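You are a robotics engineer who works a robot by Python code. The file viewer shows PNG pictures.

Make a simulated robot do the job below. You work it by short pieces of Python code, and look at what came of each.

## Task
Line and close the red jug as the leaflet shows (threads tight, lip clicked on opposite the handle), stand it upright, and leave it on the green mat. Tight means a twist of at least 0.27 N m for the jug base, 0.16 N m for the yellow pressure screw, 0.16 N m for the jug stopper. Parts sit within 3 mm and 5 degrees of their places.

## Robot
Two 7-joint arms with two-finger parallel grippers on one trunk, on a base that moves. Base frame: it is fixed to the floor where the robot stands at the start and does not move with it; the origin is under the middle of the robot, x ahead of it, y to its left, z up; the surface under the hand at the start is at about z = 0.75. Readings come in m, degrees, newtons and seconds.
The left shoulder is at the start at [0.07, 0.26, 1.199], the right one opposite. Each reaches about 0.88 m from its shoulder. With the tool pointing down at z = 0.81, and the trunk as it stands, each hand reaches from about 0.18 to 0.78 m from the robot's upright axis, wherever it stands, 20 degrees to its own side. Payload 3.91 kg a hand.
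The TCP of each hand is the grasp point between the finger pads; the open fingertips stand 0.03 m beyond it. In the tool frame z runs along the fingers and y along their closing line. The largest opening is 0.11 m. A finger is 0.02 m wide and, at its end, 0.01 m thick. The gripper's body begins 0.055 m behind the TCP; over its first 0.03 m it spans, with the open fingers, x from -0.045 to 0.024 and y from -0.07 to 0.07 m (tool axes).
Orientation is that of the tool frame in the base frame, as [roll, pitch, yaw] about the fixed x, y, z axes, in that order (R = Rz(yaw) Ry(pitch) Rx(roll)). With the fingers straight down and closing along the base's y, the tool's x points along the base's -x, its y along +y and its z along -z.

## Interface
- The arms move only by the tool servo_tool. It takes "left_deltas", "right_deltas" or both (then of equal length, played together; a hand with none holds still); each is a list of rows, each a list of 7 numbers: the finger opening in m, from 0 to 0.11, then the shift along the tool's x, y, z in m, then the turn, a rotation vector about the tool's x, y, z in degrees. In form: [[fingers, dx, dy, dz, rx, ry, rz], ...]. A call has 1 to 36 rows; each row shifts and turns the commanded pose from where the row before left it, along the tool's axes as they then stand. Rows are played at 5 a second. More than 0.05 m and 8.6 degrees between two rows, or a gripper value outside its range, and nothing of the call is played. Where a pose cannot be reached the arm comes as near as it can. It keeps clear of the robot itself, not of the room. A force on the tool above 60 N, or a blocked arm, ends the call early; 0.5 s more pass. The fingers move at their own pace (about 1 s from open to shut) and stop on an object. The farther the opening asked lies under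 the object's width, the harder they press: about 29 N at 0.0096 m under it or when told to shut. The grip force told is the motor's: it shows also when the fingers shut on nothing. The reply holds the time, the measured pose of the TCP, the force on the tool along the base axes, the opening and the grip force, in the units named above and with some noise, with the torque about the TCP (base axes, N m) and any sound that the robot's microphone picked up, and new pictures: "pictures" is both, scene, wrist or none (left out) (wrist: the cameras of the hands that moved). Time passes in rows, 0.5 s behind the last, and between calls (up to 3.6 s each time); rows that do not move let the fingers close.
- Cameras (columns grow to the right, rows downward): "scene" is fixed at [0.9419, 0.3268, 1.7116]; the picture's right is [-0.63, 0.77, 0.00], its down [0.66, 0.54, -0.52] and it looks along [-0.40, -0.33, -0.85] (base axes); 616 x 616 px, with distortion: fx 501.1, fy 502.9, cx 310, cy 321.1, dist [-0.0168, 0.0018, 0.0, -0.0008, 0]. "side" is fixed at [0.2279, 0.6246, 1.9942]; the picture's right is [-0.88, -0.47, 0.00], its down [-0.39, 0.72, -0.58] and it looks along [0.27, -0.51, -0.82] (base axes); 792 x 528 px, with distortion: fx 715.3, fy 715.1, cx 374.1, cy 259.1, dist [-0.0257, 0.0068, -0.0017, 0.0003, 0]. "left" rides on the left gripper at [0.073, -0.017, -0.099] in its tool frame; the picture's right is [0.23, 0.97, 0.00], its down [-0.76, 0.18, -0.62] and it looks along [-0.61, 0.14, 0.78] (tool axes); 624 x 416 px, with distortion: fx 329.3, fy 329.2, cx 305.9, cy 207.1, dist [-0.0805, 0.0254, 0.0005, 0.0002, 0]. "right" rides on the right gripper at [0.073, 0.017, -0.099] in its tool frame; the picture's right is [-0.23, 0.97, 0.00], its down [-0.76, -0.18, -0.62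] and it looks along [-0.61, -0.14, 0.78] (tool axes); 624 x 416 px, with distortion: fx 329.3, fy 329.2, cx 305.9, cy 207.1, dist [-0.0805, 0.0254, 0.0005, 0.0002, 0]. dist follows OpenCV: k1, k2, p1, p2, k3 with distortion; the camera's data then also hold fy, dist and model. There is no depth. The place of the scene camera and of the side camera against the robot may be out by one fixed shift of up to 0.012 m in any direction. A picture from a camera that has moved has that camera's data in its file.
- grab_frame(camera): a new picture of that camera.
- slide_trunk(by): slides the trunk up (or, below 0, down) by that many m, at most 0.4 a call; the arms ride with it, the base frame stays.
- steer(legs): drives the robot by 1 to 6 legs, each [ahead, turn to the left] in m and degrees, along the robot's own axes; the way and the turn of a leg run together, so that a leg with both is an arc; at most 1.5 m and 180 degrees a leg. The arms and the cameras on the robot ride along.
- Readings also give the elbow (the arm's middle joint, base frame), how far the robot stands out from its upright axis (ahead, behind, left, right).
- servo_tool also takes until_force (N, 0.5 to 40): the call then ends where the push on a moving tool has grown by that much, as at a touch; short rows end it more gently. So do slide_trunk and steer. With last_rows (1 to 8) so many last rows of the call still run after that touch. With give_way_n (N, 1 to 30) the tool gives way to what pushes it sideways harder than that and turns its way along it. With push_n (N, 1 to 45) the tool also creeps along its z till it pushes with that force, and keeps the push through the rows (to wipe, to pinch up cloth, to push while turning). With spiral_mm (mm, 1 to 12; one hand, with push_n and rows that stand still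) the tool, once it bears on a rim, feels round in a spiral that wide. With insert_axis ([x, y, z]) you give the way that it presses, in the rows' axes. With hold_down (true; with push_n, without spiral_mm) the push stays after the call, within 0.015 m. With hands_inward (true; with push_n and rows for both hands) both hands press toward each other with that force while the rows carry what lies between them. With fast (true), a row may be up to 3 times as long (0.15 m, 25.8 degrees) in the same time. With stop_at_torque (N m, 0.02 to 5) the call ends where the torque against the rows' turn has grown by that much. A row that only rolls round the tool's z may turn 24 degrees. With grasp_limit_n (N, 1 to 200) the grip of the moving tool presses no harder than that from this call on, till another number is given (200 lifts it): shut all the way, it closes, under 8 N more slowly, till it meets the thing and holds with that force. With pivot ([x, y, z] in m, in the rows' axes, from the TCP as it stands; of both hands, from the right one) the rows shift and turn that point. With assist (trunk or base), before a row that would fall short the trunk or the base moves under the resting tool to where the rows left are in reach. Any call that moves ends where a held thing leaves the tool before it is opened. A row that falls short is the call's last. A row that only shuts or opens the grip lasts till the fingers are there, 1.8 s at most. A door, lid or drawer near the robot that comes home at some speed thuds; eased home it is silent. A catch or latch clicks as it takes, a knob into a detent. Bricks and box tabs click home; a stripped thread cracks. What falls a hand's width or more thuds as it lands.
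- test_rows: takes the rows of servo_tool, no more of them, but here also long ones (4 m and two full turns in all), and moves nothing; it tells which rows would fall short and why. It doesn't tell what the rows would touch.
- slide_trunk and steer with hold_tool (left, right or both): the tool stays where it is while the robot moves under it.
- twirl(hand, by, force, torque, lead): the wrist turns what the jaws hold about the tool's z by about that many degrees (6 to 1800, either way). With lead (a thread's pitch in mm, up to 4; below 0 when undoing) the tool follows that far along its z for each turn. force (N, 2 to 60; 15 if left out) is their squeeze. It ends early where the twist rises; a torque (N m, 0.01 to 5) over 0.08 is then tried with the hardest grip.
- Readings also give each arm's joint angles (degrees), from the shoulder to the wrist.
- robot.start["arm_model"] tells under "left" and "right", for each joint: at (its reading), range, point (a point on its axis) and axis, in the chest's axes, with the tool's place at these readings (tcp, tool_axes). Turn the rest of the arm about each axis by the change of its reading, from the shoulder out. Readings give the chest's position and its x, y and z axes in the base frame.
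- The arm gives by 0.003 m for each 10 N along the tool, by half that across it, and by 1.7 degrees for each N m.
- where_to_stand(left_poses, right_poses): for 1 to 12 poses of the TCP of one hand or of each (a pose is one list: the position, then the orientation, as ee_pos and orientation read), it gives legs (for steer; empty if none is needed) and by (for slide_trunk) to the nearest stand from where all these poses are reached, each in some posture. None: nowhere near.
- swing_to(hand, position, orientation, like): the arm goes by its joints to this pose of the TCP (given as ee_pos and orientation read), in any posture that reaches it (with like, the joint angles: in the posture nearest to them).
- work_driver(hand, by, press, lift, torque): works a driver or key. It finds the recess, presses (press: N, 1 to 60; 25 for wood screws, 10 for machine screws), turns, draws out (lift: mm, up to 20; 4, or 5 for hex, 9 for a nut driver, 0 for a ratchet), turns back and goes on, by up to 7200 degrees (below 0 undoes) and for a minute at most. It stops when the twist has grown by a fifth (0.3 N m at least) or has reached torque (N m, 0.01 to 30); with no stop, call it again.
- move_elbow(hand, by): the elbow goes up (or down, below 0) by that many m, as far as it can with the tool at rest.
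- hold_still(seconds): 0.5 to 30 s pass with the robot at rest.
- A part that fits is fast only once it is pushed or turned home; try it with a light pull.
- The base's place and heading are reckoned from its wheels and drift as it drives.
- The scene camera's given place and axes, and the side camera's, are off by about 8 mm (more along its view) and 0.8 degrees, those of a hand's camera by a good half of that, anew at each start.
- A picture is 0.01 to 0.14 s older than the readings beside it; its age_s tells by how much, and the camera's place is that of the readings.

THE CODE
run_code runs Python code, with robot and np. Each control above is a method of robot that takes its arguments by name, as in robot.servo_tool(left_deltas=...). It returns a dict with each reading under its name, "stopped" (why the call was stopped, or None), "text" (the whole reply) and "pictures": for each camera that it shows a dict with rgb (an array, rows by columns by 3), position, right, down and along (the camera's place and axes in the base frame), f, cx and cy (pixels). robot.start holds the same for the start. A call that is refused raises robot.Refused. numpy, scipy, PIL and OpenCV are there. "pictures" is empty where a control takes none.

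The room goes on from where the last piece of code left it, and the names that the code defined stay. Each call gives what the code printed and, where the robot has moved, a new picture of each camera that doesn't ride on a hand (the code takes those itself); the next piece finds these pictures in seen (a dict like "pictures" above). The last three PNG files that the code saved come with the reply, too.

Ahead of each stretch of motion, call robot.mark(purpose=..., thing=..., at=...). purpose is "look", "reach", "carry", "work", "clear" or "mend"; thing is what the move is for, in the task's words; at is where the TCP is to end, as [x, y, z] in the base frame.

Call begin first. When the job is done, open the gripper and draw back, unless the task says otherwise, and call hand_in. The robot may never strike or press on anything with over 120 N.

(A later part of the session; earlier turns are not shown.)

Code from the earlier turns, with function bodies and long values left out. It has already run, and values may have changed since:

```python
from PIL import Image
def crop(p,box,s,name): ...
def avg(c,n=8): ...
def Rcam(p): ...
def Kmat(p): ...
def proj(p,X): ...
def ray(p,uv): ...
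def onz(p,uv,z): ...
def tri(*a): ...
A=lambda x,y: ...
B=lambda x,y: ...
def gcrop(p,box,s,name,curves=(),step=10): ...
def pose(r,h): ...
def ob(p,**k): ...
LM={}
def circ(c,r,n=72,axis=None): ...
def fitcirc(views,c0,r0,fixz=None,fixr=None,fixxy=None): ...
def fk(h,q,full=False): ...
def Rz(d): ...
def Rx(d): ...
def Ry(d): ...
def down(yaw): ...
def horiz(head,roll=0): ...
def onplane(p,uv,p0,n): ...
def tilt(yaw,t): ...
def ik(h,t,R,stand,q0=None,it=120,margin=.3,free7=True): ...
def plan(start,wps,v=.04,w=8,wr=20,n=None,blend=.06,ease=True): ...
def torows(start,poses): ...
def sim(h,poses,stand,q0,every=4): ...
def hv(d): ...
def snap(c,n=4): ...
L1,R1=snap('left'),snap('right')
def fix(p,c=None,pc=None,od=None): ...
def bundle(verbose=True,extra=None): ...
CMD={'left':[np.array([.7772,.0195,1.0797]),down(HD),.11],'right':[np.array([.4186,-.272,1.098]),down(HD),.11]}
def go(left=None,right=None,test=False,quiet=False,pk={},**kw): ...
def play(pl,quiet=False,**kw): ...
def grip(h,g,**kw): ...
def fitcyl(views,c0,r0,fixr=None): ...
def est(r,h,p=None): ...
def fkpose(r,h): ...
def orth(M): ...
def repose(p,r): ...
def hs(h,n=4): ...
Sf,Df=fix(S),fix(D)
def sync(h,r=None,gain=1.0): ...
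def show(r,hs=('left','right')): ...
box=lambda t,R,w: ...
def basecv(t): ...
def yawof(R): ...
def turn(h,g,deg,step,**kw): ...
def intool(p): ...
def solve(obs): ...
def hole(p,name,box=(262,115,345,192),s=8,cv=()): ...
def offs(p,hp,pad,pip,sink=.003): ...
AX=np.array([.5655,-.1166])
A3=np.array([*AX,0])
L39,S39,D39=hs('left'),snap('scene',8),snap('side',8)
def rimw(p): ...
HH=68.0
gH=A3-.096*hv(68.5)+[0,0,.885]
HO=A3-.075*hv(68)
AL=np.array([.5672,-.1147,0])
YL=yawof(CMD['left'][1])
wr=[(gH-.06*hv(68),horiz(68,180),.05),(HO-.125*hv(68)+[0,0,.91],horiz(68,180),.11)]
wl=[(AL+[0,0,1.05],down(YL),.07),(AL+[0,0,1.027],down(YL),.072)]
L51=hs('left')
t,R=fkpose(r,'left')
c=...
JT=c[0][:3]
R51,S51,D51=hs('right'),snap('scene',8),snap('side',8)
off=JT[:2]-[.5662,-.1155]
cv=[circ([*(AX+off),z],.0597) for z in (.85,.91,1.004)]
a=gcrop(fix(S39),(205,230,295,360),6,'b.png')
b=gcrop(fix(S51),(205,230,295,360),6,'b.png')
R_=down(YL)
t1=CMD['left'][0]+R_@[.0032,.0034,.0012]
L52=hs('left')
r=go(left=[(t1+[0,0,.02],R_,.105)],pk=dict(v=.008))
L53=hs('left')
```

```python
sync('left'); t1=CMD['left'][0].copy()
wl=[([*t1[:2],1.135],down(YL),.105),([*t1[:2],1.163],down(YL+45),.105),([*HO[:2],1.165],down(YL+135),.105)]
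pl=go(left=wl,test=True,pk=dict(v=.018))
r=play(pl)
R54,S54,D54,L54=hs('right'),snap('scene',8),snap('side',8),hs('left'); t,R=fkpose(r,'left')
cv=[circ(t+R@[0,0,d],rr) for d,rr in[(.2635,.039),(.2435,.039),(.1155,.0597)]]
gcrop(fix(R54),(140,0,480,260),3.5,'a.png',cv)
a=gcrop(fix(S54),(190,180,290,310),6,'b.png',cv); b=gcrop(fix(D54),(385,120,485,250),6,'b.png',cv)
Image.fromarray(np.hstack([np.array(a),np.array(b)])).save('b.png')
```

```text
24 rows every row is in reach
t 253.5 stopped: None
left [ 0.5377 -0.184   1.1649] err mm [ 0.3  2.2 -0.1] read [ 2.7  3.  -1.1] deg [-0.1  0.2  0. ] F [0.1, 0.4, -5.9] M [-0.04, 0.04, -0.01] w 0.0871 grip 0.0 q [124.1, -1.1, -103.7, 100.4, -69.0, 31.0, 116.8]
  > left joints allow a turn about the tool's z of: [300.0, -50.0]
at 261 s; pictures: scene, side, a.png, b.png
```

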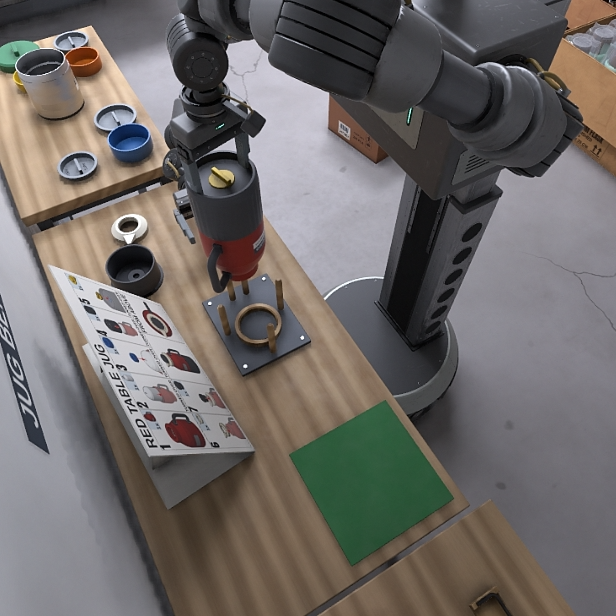

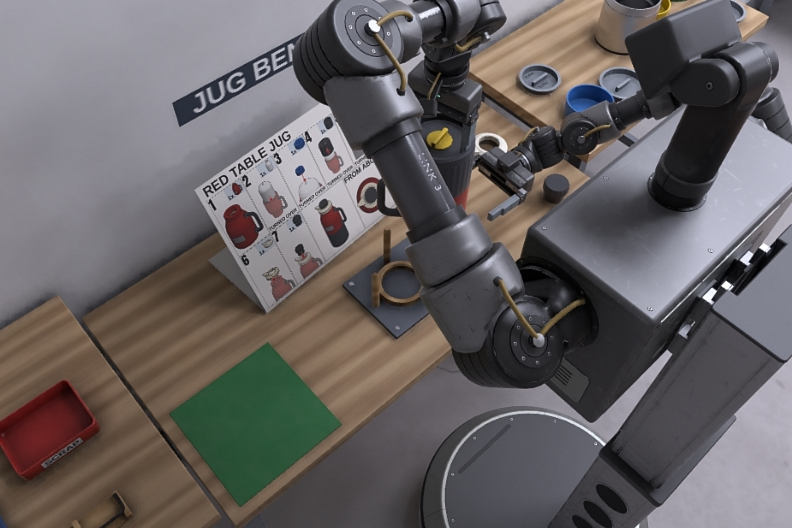

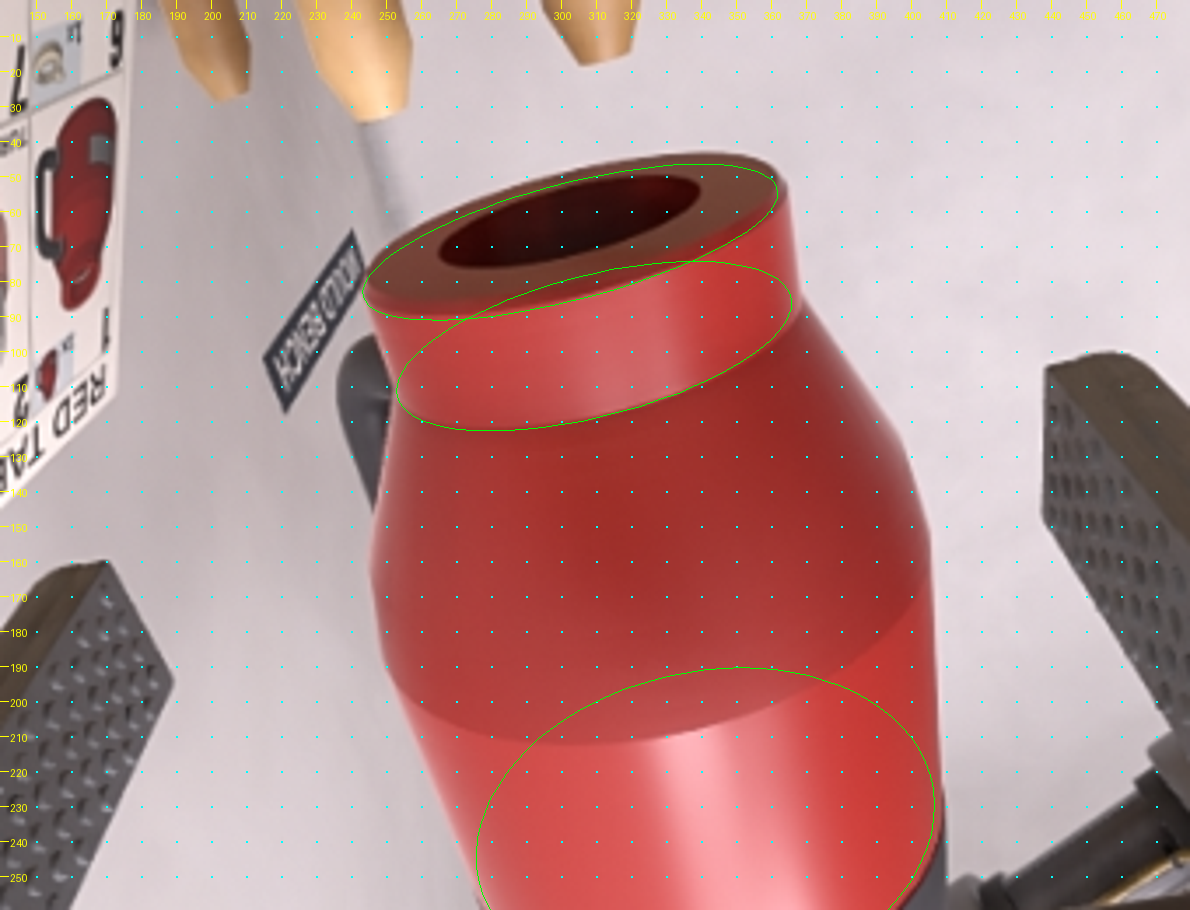

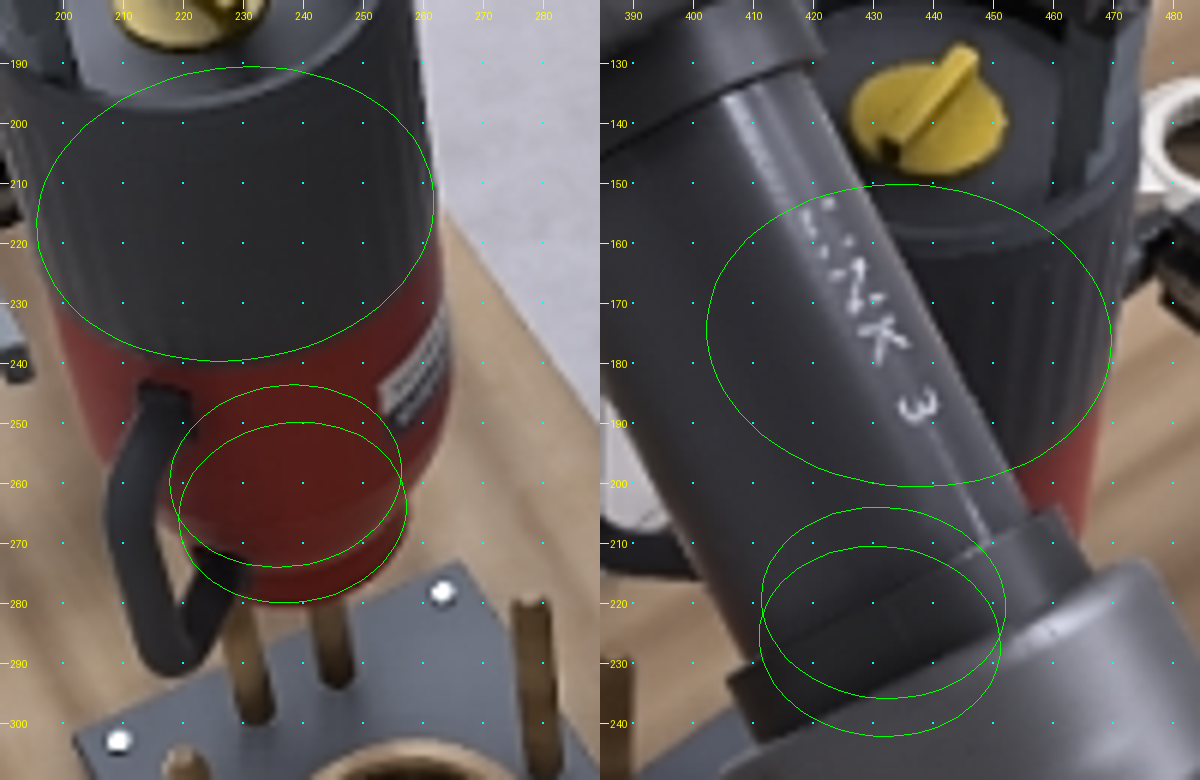

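```python
sync('right'); print(CMD['right'][0],R54['t'])
gN=np.array([t[0],t[1],.9095])+.0006*hv(158)-.003*hv(68)
robot.mark(purpose='reach',thing='red jug (neck)',at=[*map(float,gN)])
r=go(right=[(gN,horiz(68,180),.104)],pk=dict(v=.025))
R55=hs('right')
if np.linalg.norm(r['right_force'])<2.5: r=grip('right',0); show(r,('left',))
R56=hs('right'); Image.fromarray(np.vstack([p['rgb'][0:300,50:570] for p in (R55,R56)])).resize((1040,1200),Image.BICUBIC).save('a.png')
```

```text
[ 0.4898 -0.3016  0.9102] [ 0.4894 -0.3017  0.9106]
t 263.2 stopped: None
right [ 0.5352 -0.1866  0.9105] err mm [-0.8 -0.   1. ] read [ 0.9 -0.4 -0.1] deg [ 0.  -0.   0.1] F [-0.5, 0.7, 0.7] M [0.02, 0.03, 0.03] w 0.1051 grip 0.2 q [46.0, 35.7, -91.7, 94.5, 3.4, 29.6, 46.7]
  > right joints allow a turn about the tool's z of: [150.0, -240.0]
t 265.7 stopped: None
right [ 0.5358 -0.1864  0.9099] err mm [-0.2  0.2  0.4] read [ 1.2 -0.1 -0.6] deg [ 0.1 -0.   0.1] F [0.6, 0.0, 0.1] M [0.06, -0.02, 0.0] w 0.0783 grip 28.9 q [45.9, 35.6, -91.6, 94.3, 3.4, 29.7, 46.7]
  > left_mean force: [-0.33, 0.06, -6.17]
  > right_mean force: [-0.16, -0.04, 0.15]
  > right joints allow a turn about the tool's z of: [150.0, -240.0]
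t 265.7 stopped: None
left [ 0.5381 -0.1837  1.1656] err mm [0.7 2.5 0.6] read [ 2.7  3.3 -0.9] deg [-0.1  0.1 -0. ] F [-0.4, 0.3, -5.7] M [0.02, 0.05, 0.04] w 0.0871 grip 0.1 q [124.2, -1.1, -103.7, 100.3, -69.1, 31.1, 116.6]
  > left_mean force: [-0.33, 0.06, -6.17]
  > right_mean force: [-0.16, -0.04, 0.15]
  > right joints allow a turn about the tool's z of: [150.0, -240.0]
at 267 s; pictures: scene, side, a.png
```

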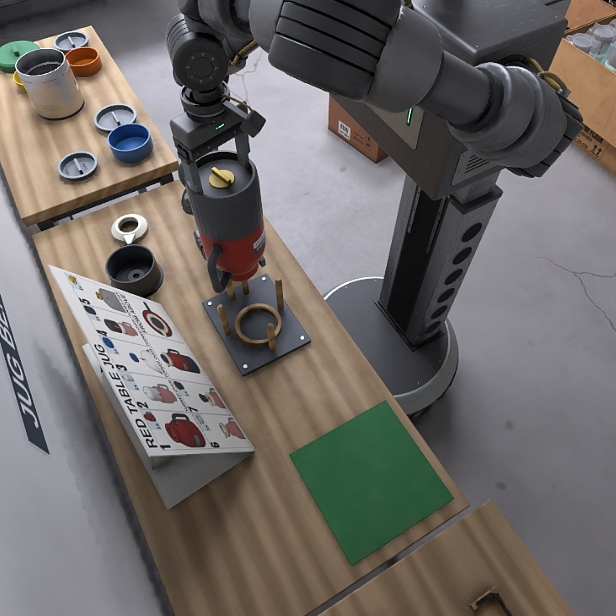

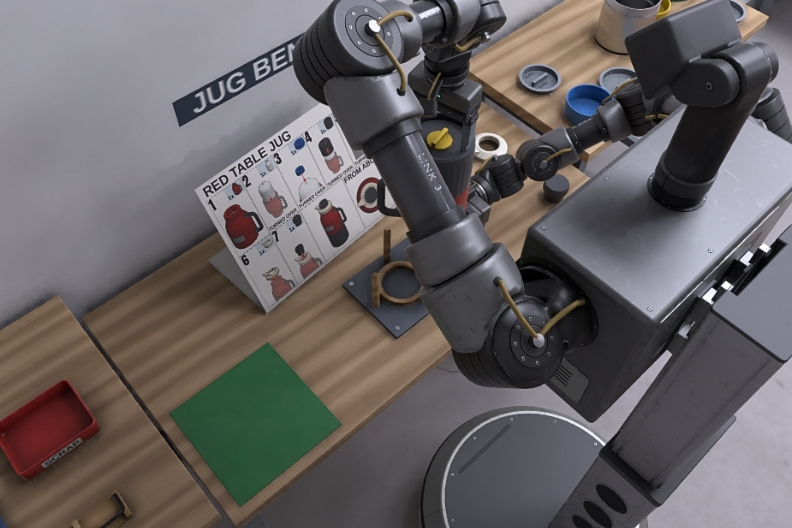

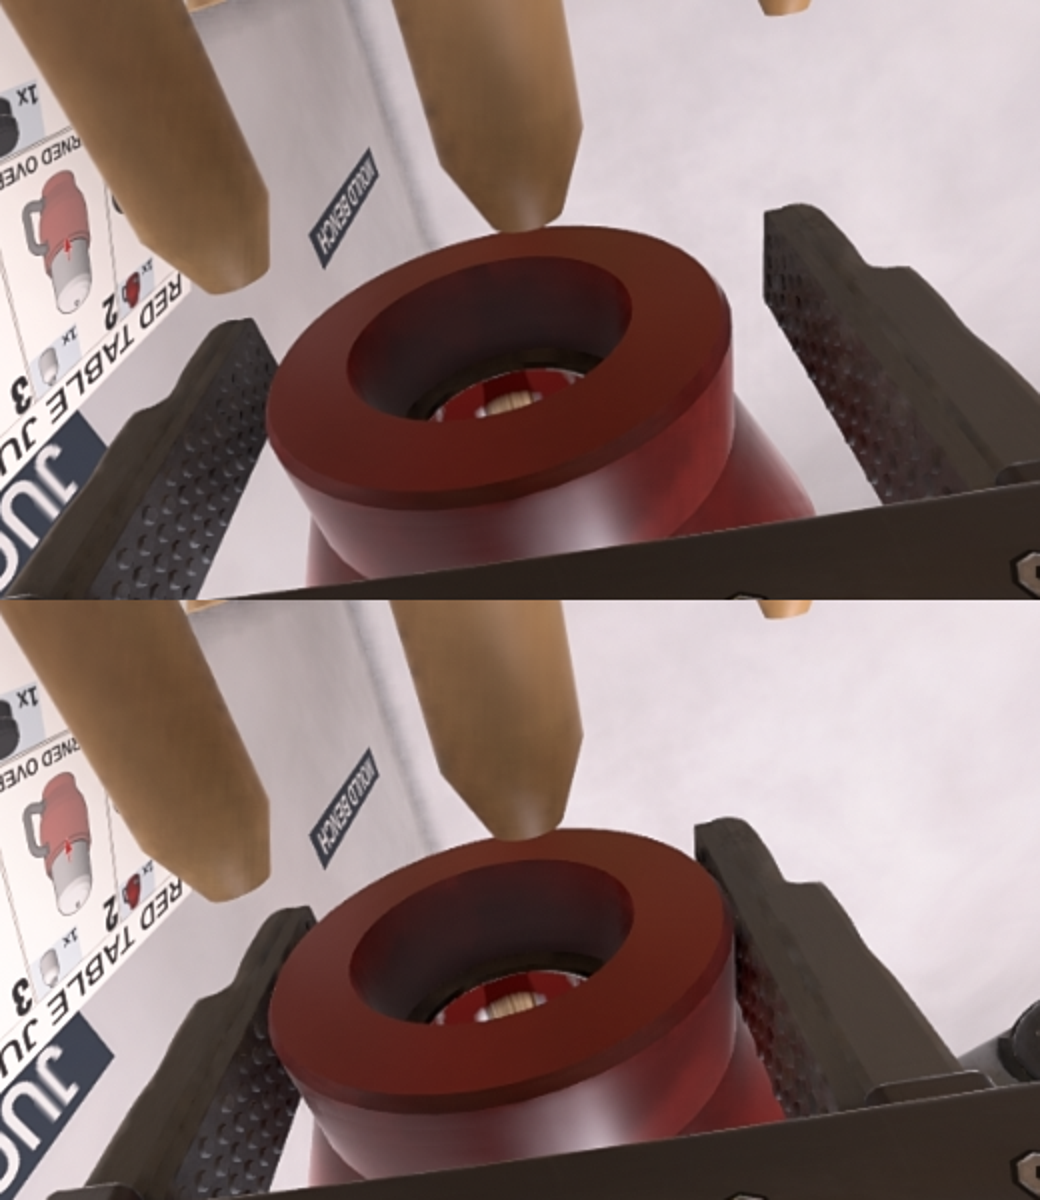

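```python
robot.mark(purpose='clear',thing='red jug',at=[.639,.167,1.15])
r=grip('left',.072); show(r,('right',))
R57,L57=hs('right'),hs('left'); Image.fromarray(np.vstack([p['rgb'][0:300,50:570] for p in (R57,L57)])).resize((1040,1200),Image.BICUBIC).save('a.png')
print(np.abs(R57['rgb'][110:280,180:420].astype(int)-R56['rgb'][110:280,180:420]).mean())
sync('right'); sync('left')
# flip about the jug's middle
JL=.2395   # TCP to the jug's foot
JP=np.array([.47,-.36,0])
g0=CMD['right'][0].copy(); N=30; flip=[]
c0=g0+[0,0,.085]; c1=JP-.003*hv(60)+[0,0,.7505+.012+JL-.085]
sm=lambda x:(lambda y:y*y*(3-2*y))(np.clip(x,0,1))
k=np.arange(N)+.5; vel=np.clip(np.minimum((k-3)/3,(N-1-k)/3),0,1); ang=180*np.cumsum(vel)/vel.sum()
for i in range(N):
    f=(i+1)/N; R=horiz(68-8*sm(f),180-ang[i]); c=c0+(c1-c0)*sm(f/.55); c[2]=c0[2]+(c1[2]-c0[2])*sm((f-.55)/.45)
    flip.append((c+.085*R[:,0],R,0))
print(robot.test_rows(right_deltas=torows(CMD['right'],flip))['text'], np.diff(ang).max())
U,V=hv(-20.35),hv(69.65)
for t_,R,_ in flip[::2]+flip[-1:]:
    ft=circ(t_-JL*R[:,0],.06,axis=R[:,0]); cam=t_+R@[.095,.017,-.099]
    print('tcp uv z',round(t_@U,3),round(t_@V,3),round(t_[2],3),' foot min u',round((ft@U).min(),3),'z',round(ft[:,2].min(),3),' cam',round(cam@U,3),round(cam@V,3),round(cam[2],3))
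print(LM['stop']@U,LM['stop']@V,LM['lip']@U,LM['lip']@V)
```

```text
t 268.3 stopped: None
left [ 0.5376 -0.1833  1.1679] err mm [0.2 2.8 2.9] read [0.7 1.7 1.7] deg [-0.5 -0.  -0.1] F [-0.4, -0.6, 0.1] M [0.04, -0.01, -0.02] w 0.072 grip 0.1 q [124.4, -0.8, -103.4, 100.7, -69.0, 30.9, 116.8]
  > left_mean force: [0.12, 0.2, -0.04]
  > right_mean force: [-0.1, -0.13, -0.27]
  > left joints allow a turn about the tool's z of: [300.0, -50.0]
t 268.3 stopped: None
right [ 0.5357 -0.1863  0.9094] err mm [-0.2  0.3 -0.1] read [ 0.3  0.2 -1.4] deg [-0.   0.2  0.1] F [0.0, -0.3, -1.0] M [-0.05, 0.02, -0.01] w 0.0783 grip 28.9 q [45.9, 35.6, -91.6, 94.3, 3.3, 29.6, 46.8]
  > left_mean force: [0.12, 0.2, -0.04]
  > right_mean force: [-0.1, -0.13, -0.27]
  > left joints allow a turn about the tool's z of: [300.0, -50.0]
2.76625
every row is in reach 7.826086956521749
tcp uv z 0.567 0.01 0.909  foot min u 0.507 z 1.149  cam 0.547 -0.089 0.814
tcp uv z 0.567 -0.005 0.909  foot min u 0.507 z 1.149  cam 0.547 -0.103 0.814
tcp uv z 0.575 -0.03 0.909  foot min u 0.493 z 1.143  cam 0.562 -0.129 0.813
tcp uv z 0.595 -0.063 0.914  foot min u 0.458 z 1.12  cam 0.606 -0.162 0.819
tcp uv z 0.615 -0.098 0.925  foot min u 0.428 z 1.086  cam 0.65 -0.2 0.837
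tcp uv z 0.632 -0.133 0.941  foot min u 0.408 z 1.045  cam 0.687 -0.236 0.867
tcp uv z 0.643 -0.162 0.96  foot min u 0.4 z 1.001  cam 0.715 -0.267 0.907
tcp uv z 0.649 -0.181 0.983  foot min u 0.403 z 0.956  cam 0.731 -0.288 0.953
tcp uv z 0.649 -0.186 1.005  foot min u 0.403 z 0.913  cam 0.734 -0.296 1.002
tcp uv z 0.643 -0.187 1.021  foot min u 0.4 z 0.871  cam 0.723 -0.297 1.043
tcp uv z 0.631 -0.186 1.028  foot min u 0.408 z 0.83  cam 0.701 -0.296 1.075
tcp uv z 0.614 -0.184 1.027  foot min u 0.428 z 0.797  cam 0.667 -0.292 1.095
tcp uv z 0.593 -0.182 1.021  foot min u 0.458 z 0.775  cam 0.625 -0.287 1.105
tcp uv z 0.573 -0.178 1.011  foot min u 0.492 z 0.767  cam 0.582 -0.28 1.104
tcp uv z 0.565 -0.177 1.003  foot min u 0.505 z 0.764  cam 0.566 -0.277 1.098
tcp uv z 0.565 -0.177 1.002  foot min u 0.505 z 0.762  cam 0.566 -0.277 1.097
0.5258695756712707 -0.3411690217605323 0.7229761528565666 -0.33541499441945816
at 268 s; pictures: scene, side, a.png
```

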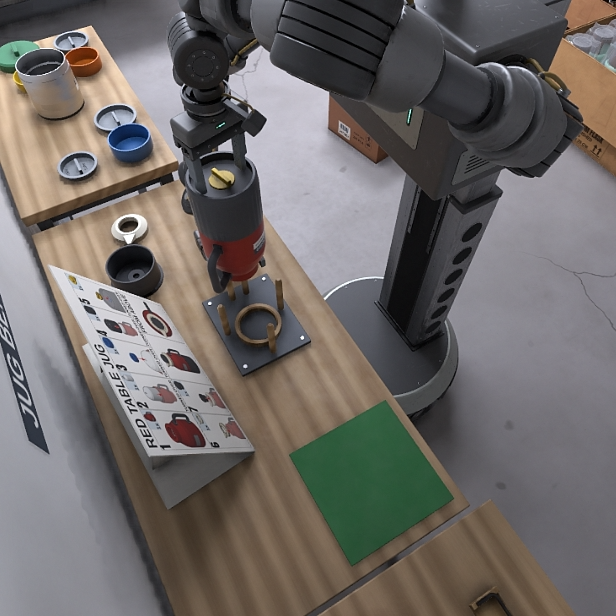

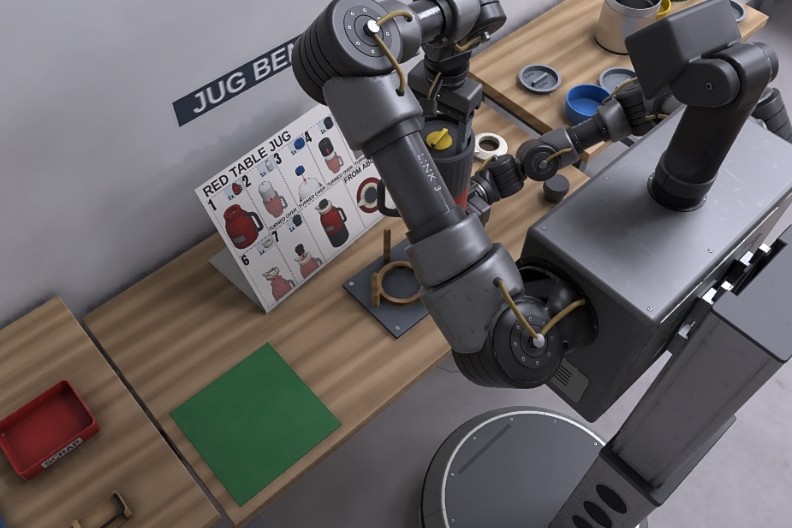

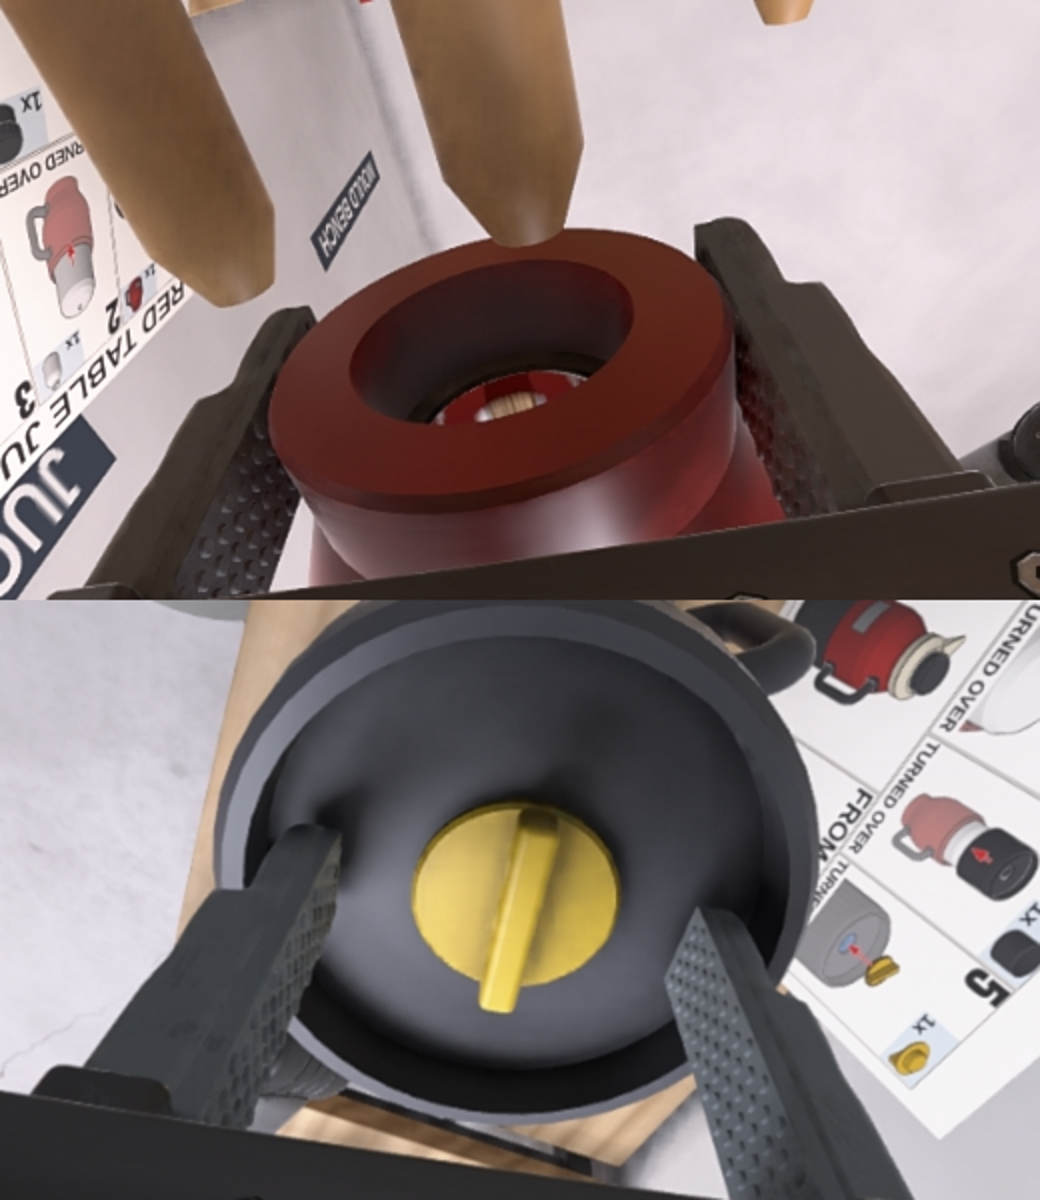

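```python
t0=CMD['left'][0].copy()
r=go(left=[(t0+[0,0,.035],down(-95),.072),(t0+[.025,.075,.04],down(-95),.072),([.639,.167,1.15],down(-95),.08)])
c1=JP-.003*hv(60)+[0,0,.7505+.025+JL-.085]; flip=[]
for i in range(N):
    f=(i+1)/N; R=horiz(68-8*sm(f),180-ang[i]); c=c0+(c1-c0)*sm(f/.55); c[2]=c0[2]+(c1[2]-c0[2])*sm((f-.55)/.45)
    flip.append((c+.085*R[:,0],R,0))
robot.mark(purpose='carry',thing='red jug',at=[.4685,-.3626,.99])
r=play({'right':flip})
R58,S58,D58=hs('right'),snap('scene',8),snap('side',8); t,R=fkpose(r,'right')
cv=[circ(t+R@[d,0,.003],rr,axis=R[:,0]) for d,rr in[(.009,.039),(-JL+.004,.06),(-JL+.1,.06)]]
gcrop(fix(R58),(50,0,570,300),2,'a.png',cv[:1],step=20)
a=gcrop(fix(S58),(150,130,250,290),6,'b.png',cv); b=gcrop(fix(D58),(450,100,550,260),6,'b.png',cv)
Image.fromarray(np.hstack([np.array(a),np.array(b)])).save('b.png')
```

```text
t 271.5 stopped: None
left [0.6379 0.1661 1.149 ] err mm [-1.1 -0.9 -1. ] read [ 0.2 -1.1 -2. ] deg [0.3 0.2 0.2] F [-0.6, -0.6, 0.5] M [-0.01, 0.0, 0.0] w 0.0782 grip 0.1 q [138.2, 48.8, -127.6, 125.8, -73.9, 25.0, 85.1]
  > left joints allow a turn about the tool's z of: [250.0, -80.0]
t 278.0 stopped: None
right [ 0.4677 -0.3638  1.0143] err mm [-0.8 -1.2 -0.7] read [ 0.1 -1.   0. ] deg [ 0.2 -0.2 -0.1] F [-1.5, 1.0, -6.1] M [-0.03, -0.02, 0.03] w 0.0783 grip 28.9 q [72.6, 63.1, -122.5, 111.4, 26.8, 34.9, -118.7]
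  > right joints allow a turn about the tool's z of: [290.0, -50.0]
at 278 s; pictures: scene, side, a.png, b.png
```

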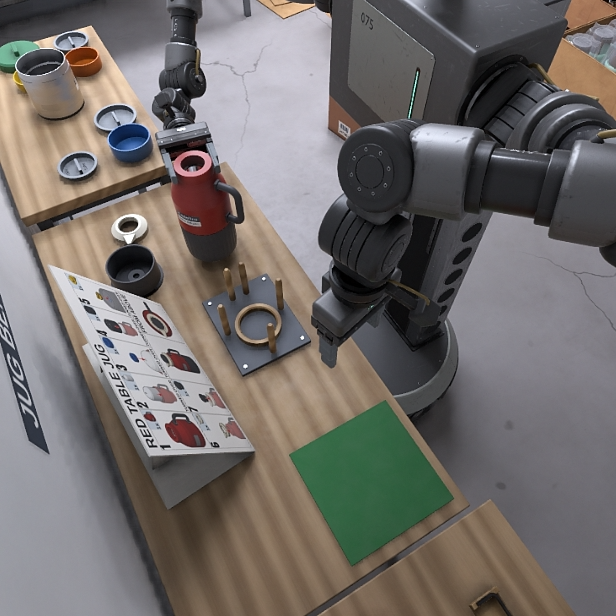

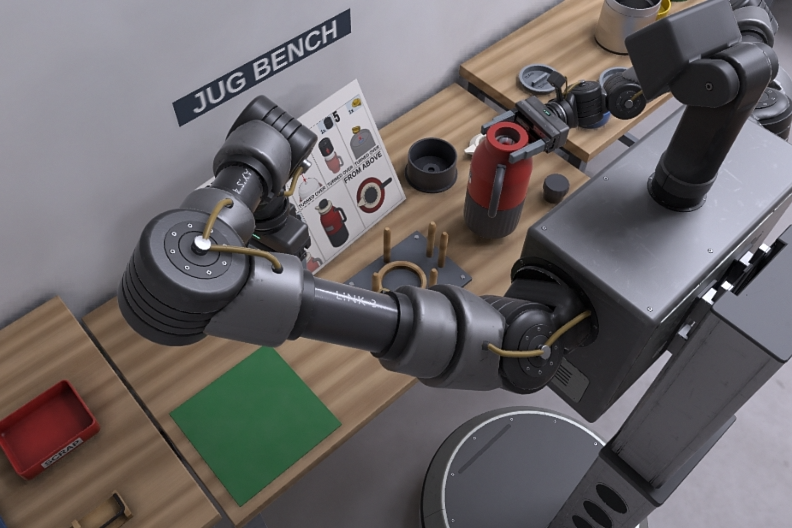

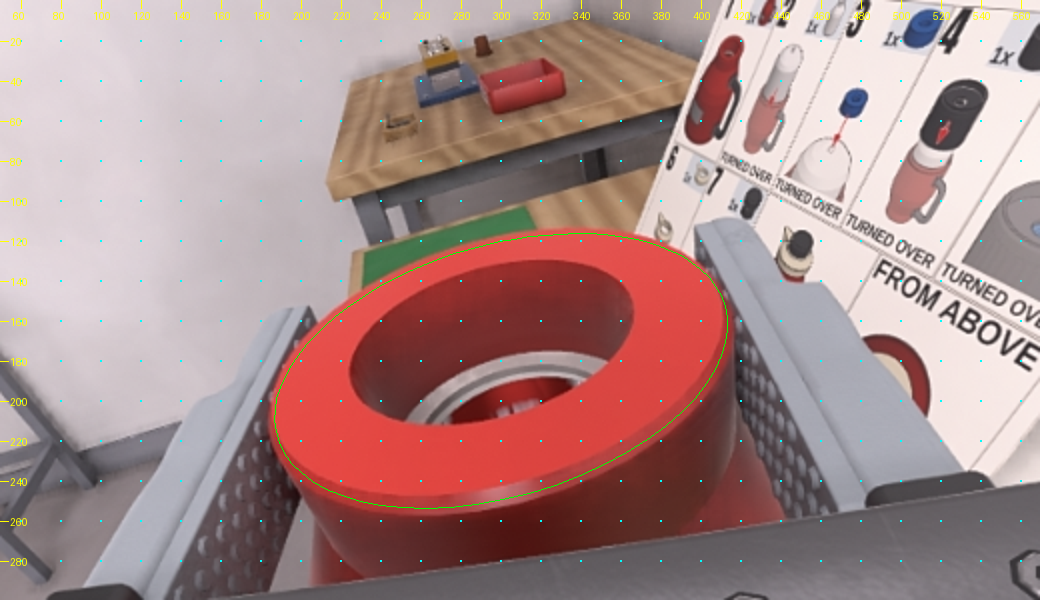

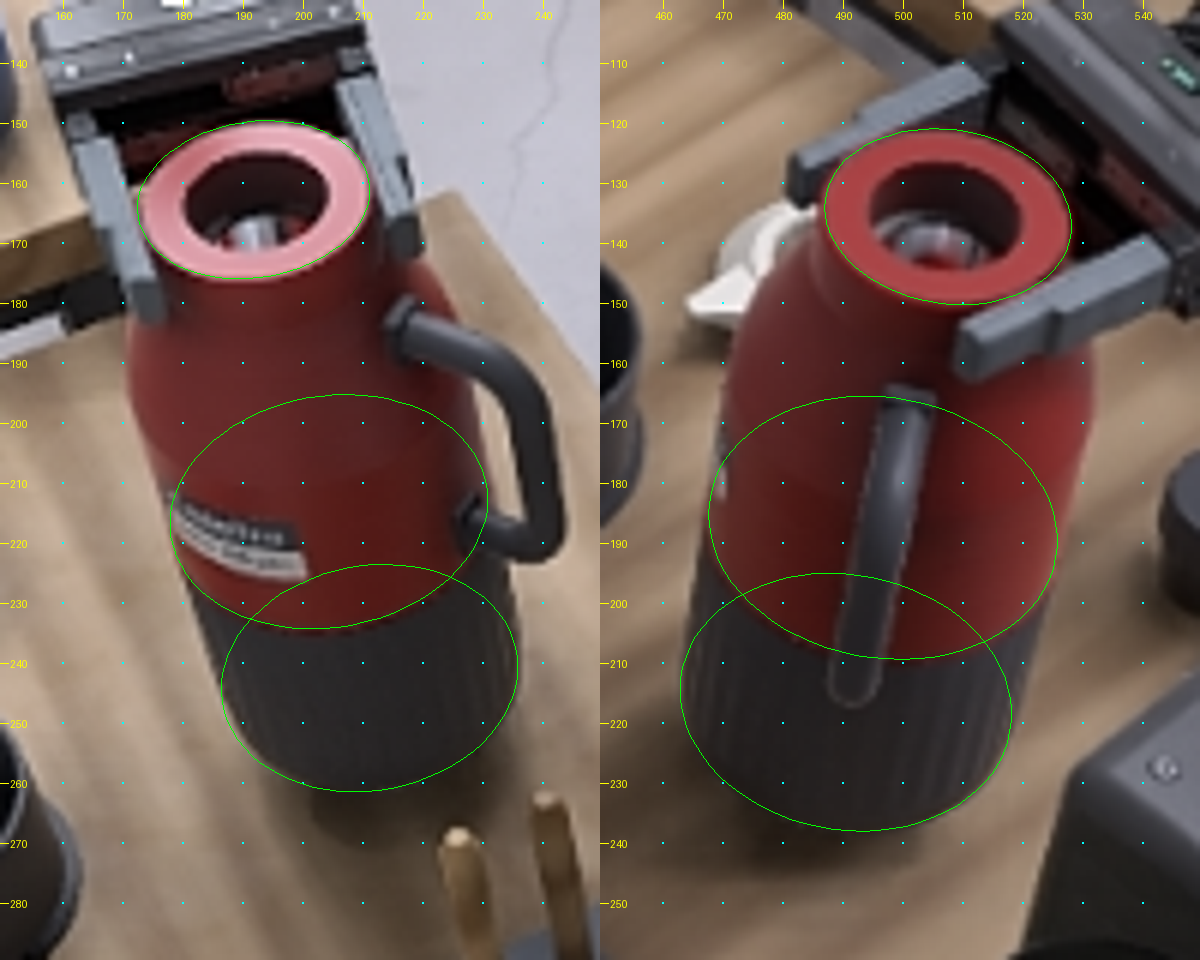

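```python
sync('right'); t0=CMD['right'][0].copy(); R_=horiz(60)
pl=[(t0-[0,0,z],R_,0) for z in [.005,.01,.015,.019,.022,.024,.026,.028,.03]]
r=play({'right':pl},until_force=6)
LP=np.array([.561,-.567,0])
if r['stopped']:
    robot.mark(purpose='clear',thing='red jug',at=[*map(float,CMD['right'][0]-.09*hv(60))])
    r=grip('right',.11); sync('right'); t0=CMD['right'][0].copy(); R59=hs('right')
    robot.mark(purpose='reach',thing='lip',at=[float(LP[0]),float(LP[1]),.783])
    wr=[(t0-.07*hv(60)+[0,0,.012],horiz(60)@Ry(-5),.11),(t0-.12*hv(60)+[.015,-.01,.01],horiz(58)@Ry(-22),.11),(LP+[-.005,.005,.88],down(-129),.11),(LP+[0,0,.83],down(-129),.11)]
    go(right=wr,test=True)
    r=go(right=wr)
    R60,S60,D60=hs('right'),snap('scene',8),snap('side',8)
    gcrop(fix(R60),(140,0,480,240),3.5,'a.png',[circ(LP+[0,0,.774],.0245),circ(LP+[0,0,.751],.044)],step=10)
    JA=t0+.003*hv(60); JA[2]=0
    def hcurve(JA,hd): return np.array([JA+rr*hv(hd)+[0,0,z] for rr,z in[(.06,.871),(.085,.871),(.098,.885),(.098,.946),(.085,.96),(.05,.96)]])
    cv=[circ(JA+[0,0,.999],.039),hcurve(JA,105)]
    a=gcrop(fix(S60),(160,140,260,260),6,'b.png',cv); b=gcrop(fix(D60),(450,115,550,235),6,'b.png',cv)
    Image.fromarray(np.hstack([np.array(a),np.array(b)])).save('b.png')
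```

```text
t 280.3 stopped: stopped in row 9 (right hand): the force on the tool changed by as much as was asked; the commanded pose now lies on the row's line, as far along as the tool got
right [ 0.468  -0.3636  0.989 ] err mm [0.1 0.1 4.6] read [1.6 0.  5.8] deg [ 0.  -0.2  0. ] F [1.0, 0.0, -3.4] M [-0.03, -0.09, 0.03] w 0.0783 grip 29.1 q [69.0, 61.1, -122.1, 107.9, 28.6, 36.3, -119.8]
  > right joints allow a turn about the tool's z of: [300.0, -50.0]
  > stopped in row 9 (right hand): the force on the tool changed by as much as was asked; the commanded pose now lies on the row's line, as far along as the tool got
t 281.1 stopped: None
right [ 0.4682 -0.3635  0.9895] err mm [-0.1  0.1  0.2] read [-0.5  0.2  0.9] deg [-0.1 -0.2 -0.1] F [0.0, 0.1, -0.6] M [0.05, 0.01, -0.01] w 0.11 grip 0.1 q [69.0, 61.1, -122.1, 107.9, 28.7, 36.2, -119.9]
  > left_mean force: [-0.15, -0.25, 0.06]
  > right_mean force: [0.17, -0.26, -0.7]
  > right joints allow a turn about the tool's z of: [300.0, -50.0]
16 rows every row is in reach
t 284.7 stopped: None
right [ 0.5599 -0.5672  0.8302] err mm [-1.1 -0.2  0.2] read [-0.5  0.2  0.6] deg [-0.1  0.5  0. ] F [-0.3, -0.4, 0.8] M [0.0, 0.08, 0.02] w 0.11 grip 0.1 q [86.5, 30.3, -127.6, 66.4, -52.6, 11.9, -119.6]
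  > right joints allow a turn about the tool's z of: [310.0, -60.0]
at 285 s; pictures: scene, side, a.png, b.png
```

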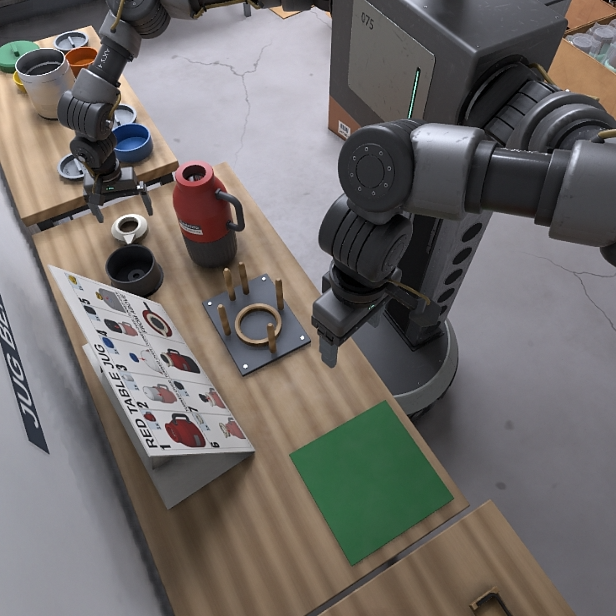

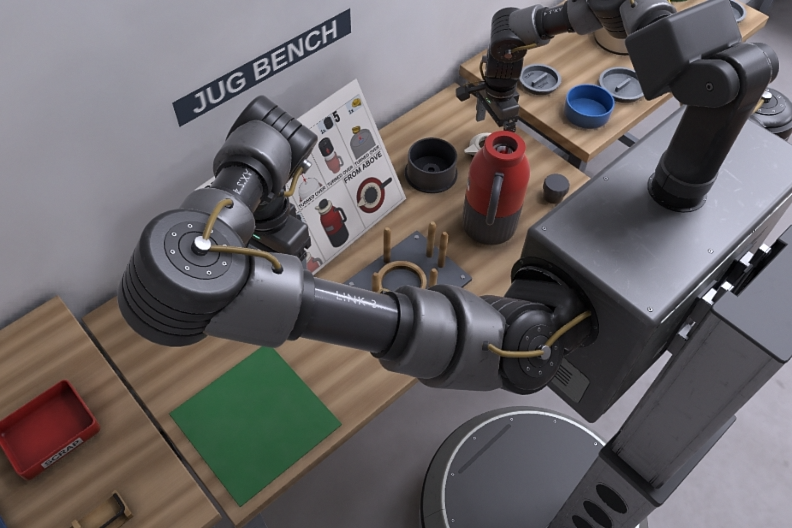

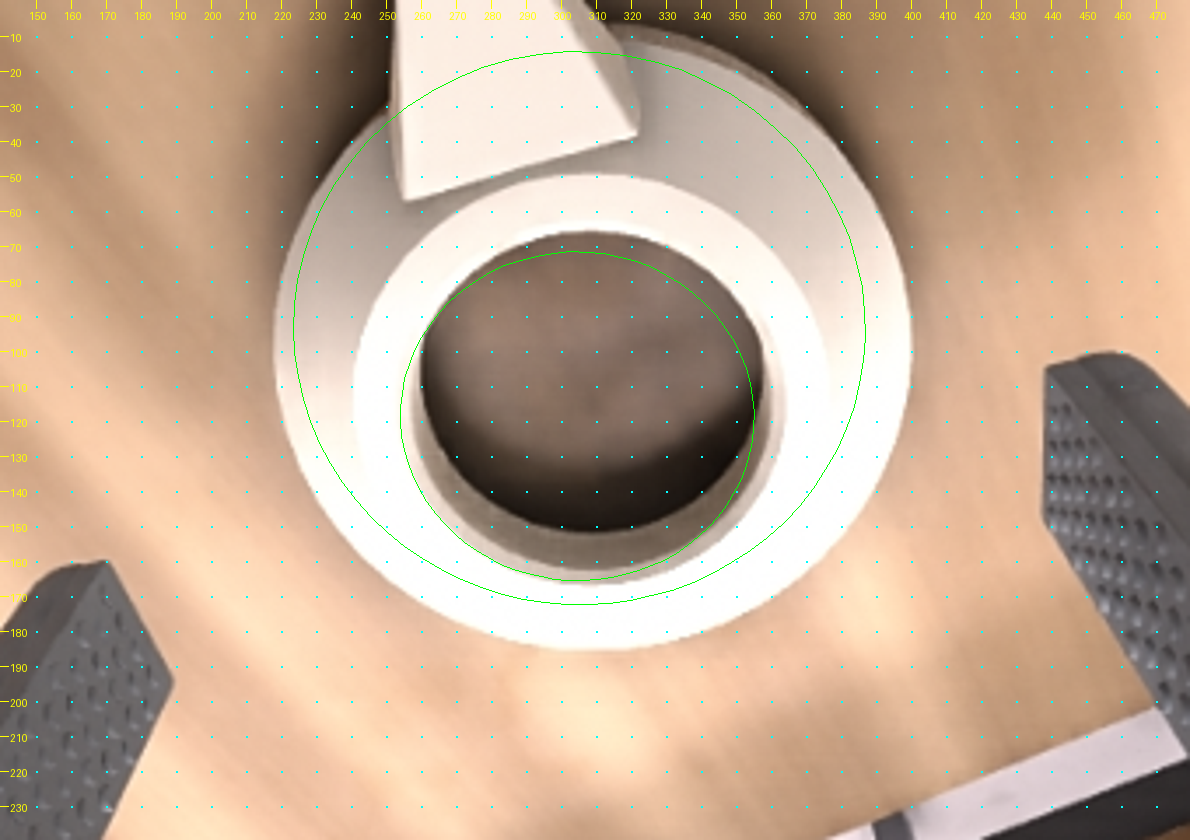

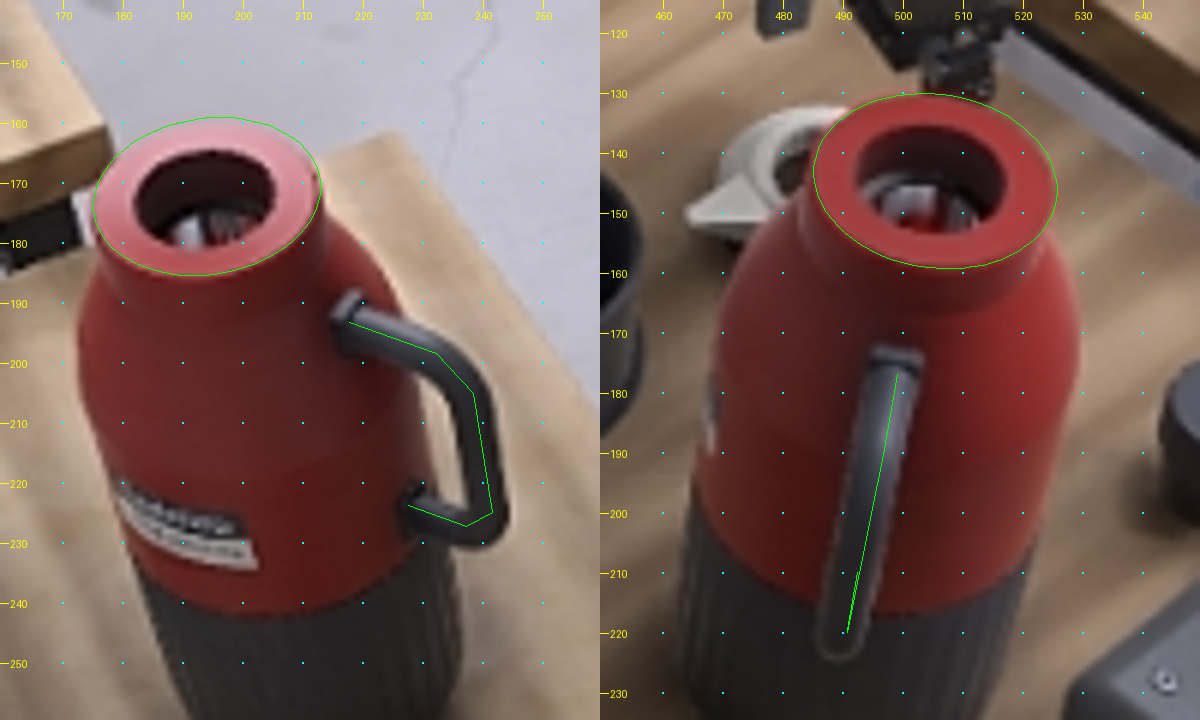

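```python
p=fix(R60)
ci=fitcirc([(p,[(256.5,115),(364,115),(310,166.5),(310,62.5)]),(Df,[(478,143),(499.5,143),(488,135.1),(489,150.7)]),(fix(R1),[(187.3,210),(218.3,213),(202,201),(204,223)])],[*LP[:2],.774],.026); print(ci)
co=fitcirc([(p,[(217.5,100),(400,100),(310,185.5),(245,160),(375,160),(235,48),(384,52)])],[*LP[:2],.762],.045,fixxy=ci[0][:2]); print(co)
ct=fitcirc([(p,[(240,115),(378,115),(309,49),(270,61),(350,62)])],[*LP[:2],.774],.033,fixz=ci[0][2]); print(ct)
sp=onz(p,[(255,57),(321.5,38),(252.5,0),(296.5,0)],ci[0][2]+.001)
m=sp[:2].mean(0)-ci[0][:3]; e=sp[1]-sp[0]
a1=sp[2]-sp[0]; a2=sp[3]-sp[1]
print(np.degrees(np.arctan2(m[1],m[0])),np.degrees(np.arctan2(e[1],e[0]))+90,np.degrees(np.arctan2(a1[1],a1[0])+np.arctan2(a2[1],a2[0]))/2)
for q,uv in [(Df,(464,150.3)),(fix(R1),(242.3,215.7))]:
    for z in (.776,.78): 
        m=onz(q,uv,z)-ci[0][:3]; print(z,np.degrees(np.arctan2(m[1],m[0])),np.hypot(*m[:2]))
```

```text
(array([ 0.5635, -0.5686,  0.7727,  0.0264]), 0.824439021656803)
(array([ 0.5635, -0.5686,  0.7643,  0.0458]), 1.223572212933098)
(array([ 0.5623, -0.5688,  0.7727,  0.0336]), 0.16378760596599862)
54.372124064861055 53.07274927801533 54.82623507952672
0.776 53.36728158887565 0.06572020595483306
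0.78 56.07005164505141 0.06803574628594884
0.776 54.04796134497586 0.06644575820493681
0.78 57.00709697142007 0.06737079202478939
at 285 s; pictures: none, as the robot has not moved
```

```python
sync('right'); LP=np.array([.563,-.5687,0]); RL=down(-126)
r=go(right=[(LP+[0,0,.81],RL,.108),(LP+[0,0,.7815],RL,.106)],pk=dict(v=.015))
R61=hs('right')
if np.linalg.norm(r['right_force'])<2.5: r=grip('right',0)
R62=hs('right'); t,R=fkpose(r,'right')
gcrop(fix(R62),(140,0,480,260),3.5,'a.png',[circ([*t[:2],.7727],.0262),circ([*t[:2],.7635],.0455),np.array([[*t[:2],.7737]])+np.outer([0,.066],R[:,0])],step=10)
```

```text
t 286.1 stopped: None
right [ 0.5636 -0.5684  0.7815] err mm [0.6 0.3 0. ] read [-0.1  0.5  0.9] deg [-0.1  0.   0.1] F [0.5, -0.8, -0.2] M [0.01, -0.01, 0.0] w 0.1059 grip 0.1 q [79.7, 27.6, -126.2, 57.7, -49.7, 12.2, -126.1]
  > right joints allow a turn about the tool's z of: [360.0, -60.0]
t 287.2 stopped: None
right [ 0.5632 -0.5683  0.7815] err mm [0.2 0.4 0. ] read [-0.6  0.8  0.7] deg [-0.1 -0.1  0. ] F [1.0, 0.4, 0.4] M [0.0, -0.04, -0.02] w 0.0876 grip 28.8 q [79.7, 27.7, -126.1, 57.9, -49.7, 12.0, -126.0]
  > left_mean force: [0.16, -0.2, 0.32]
  > right_mean force: [-0.26, -0.11, 0.41]
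  > right joints allow a turn about the tool's z of: [360.0, -60.0]
at 287 s; pictures: scene, side, a.png
```

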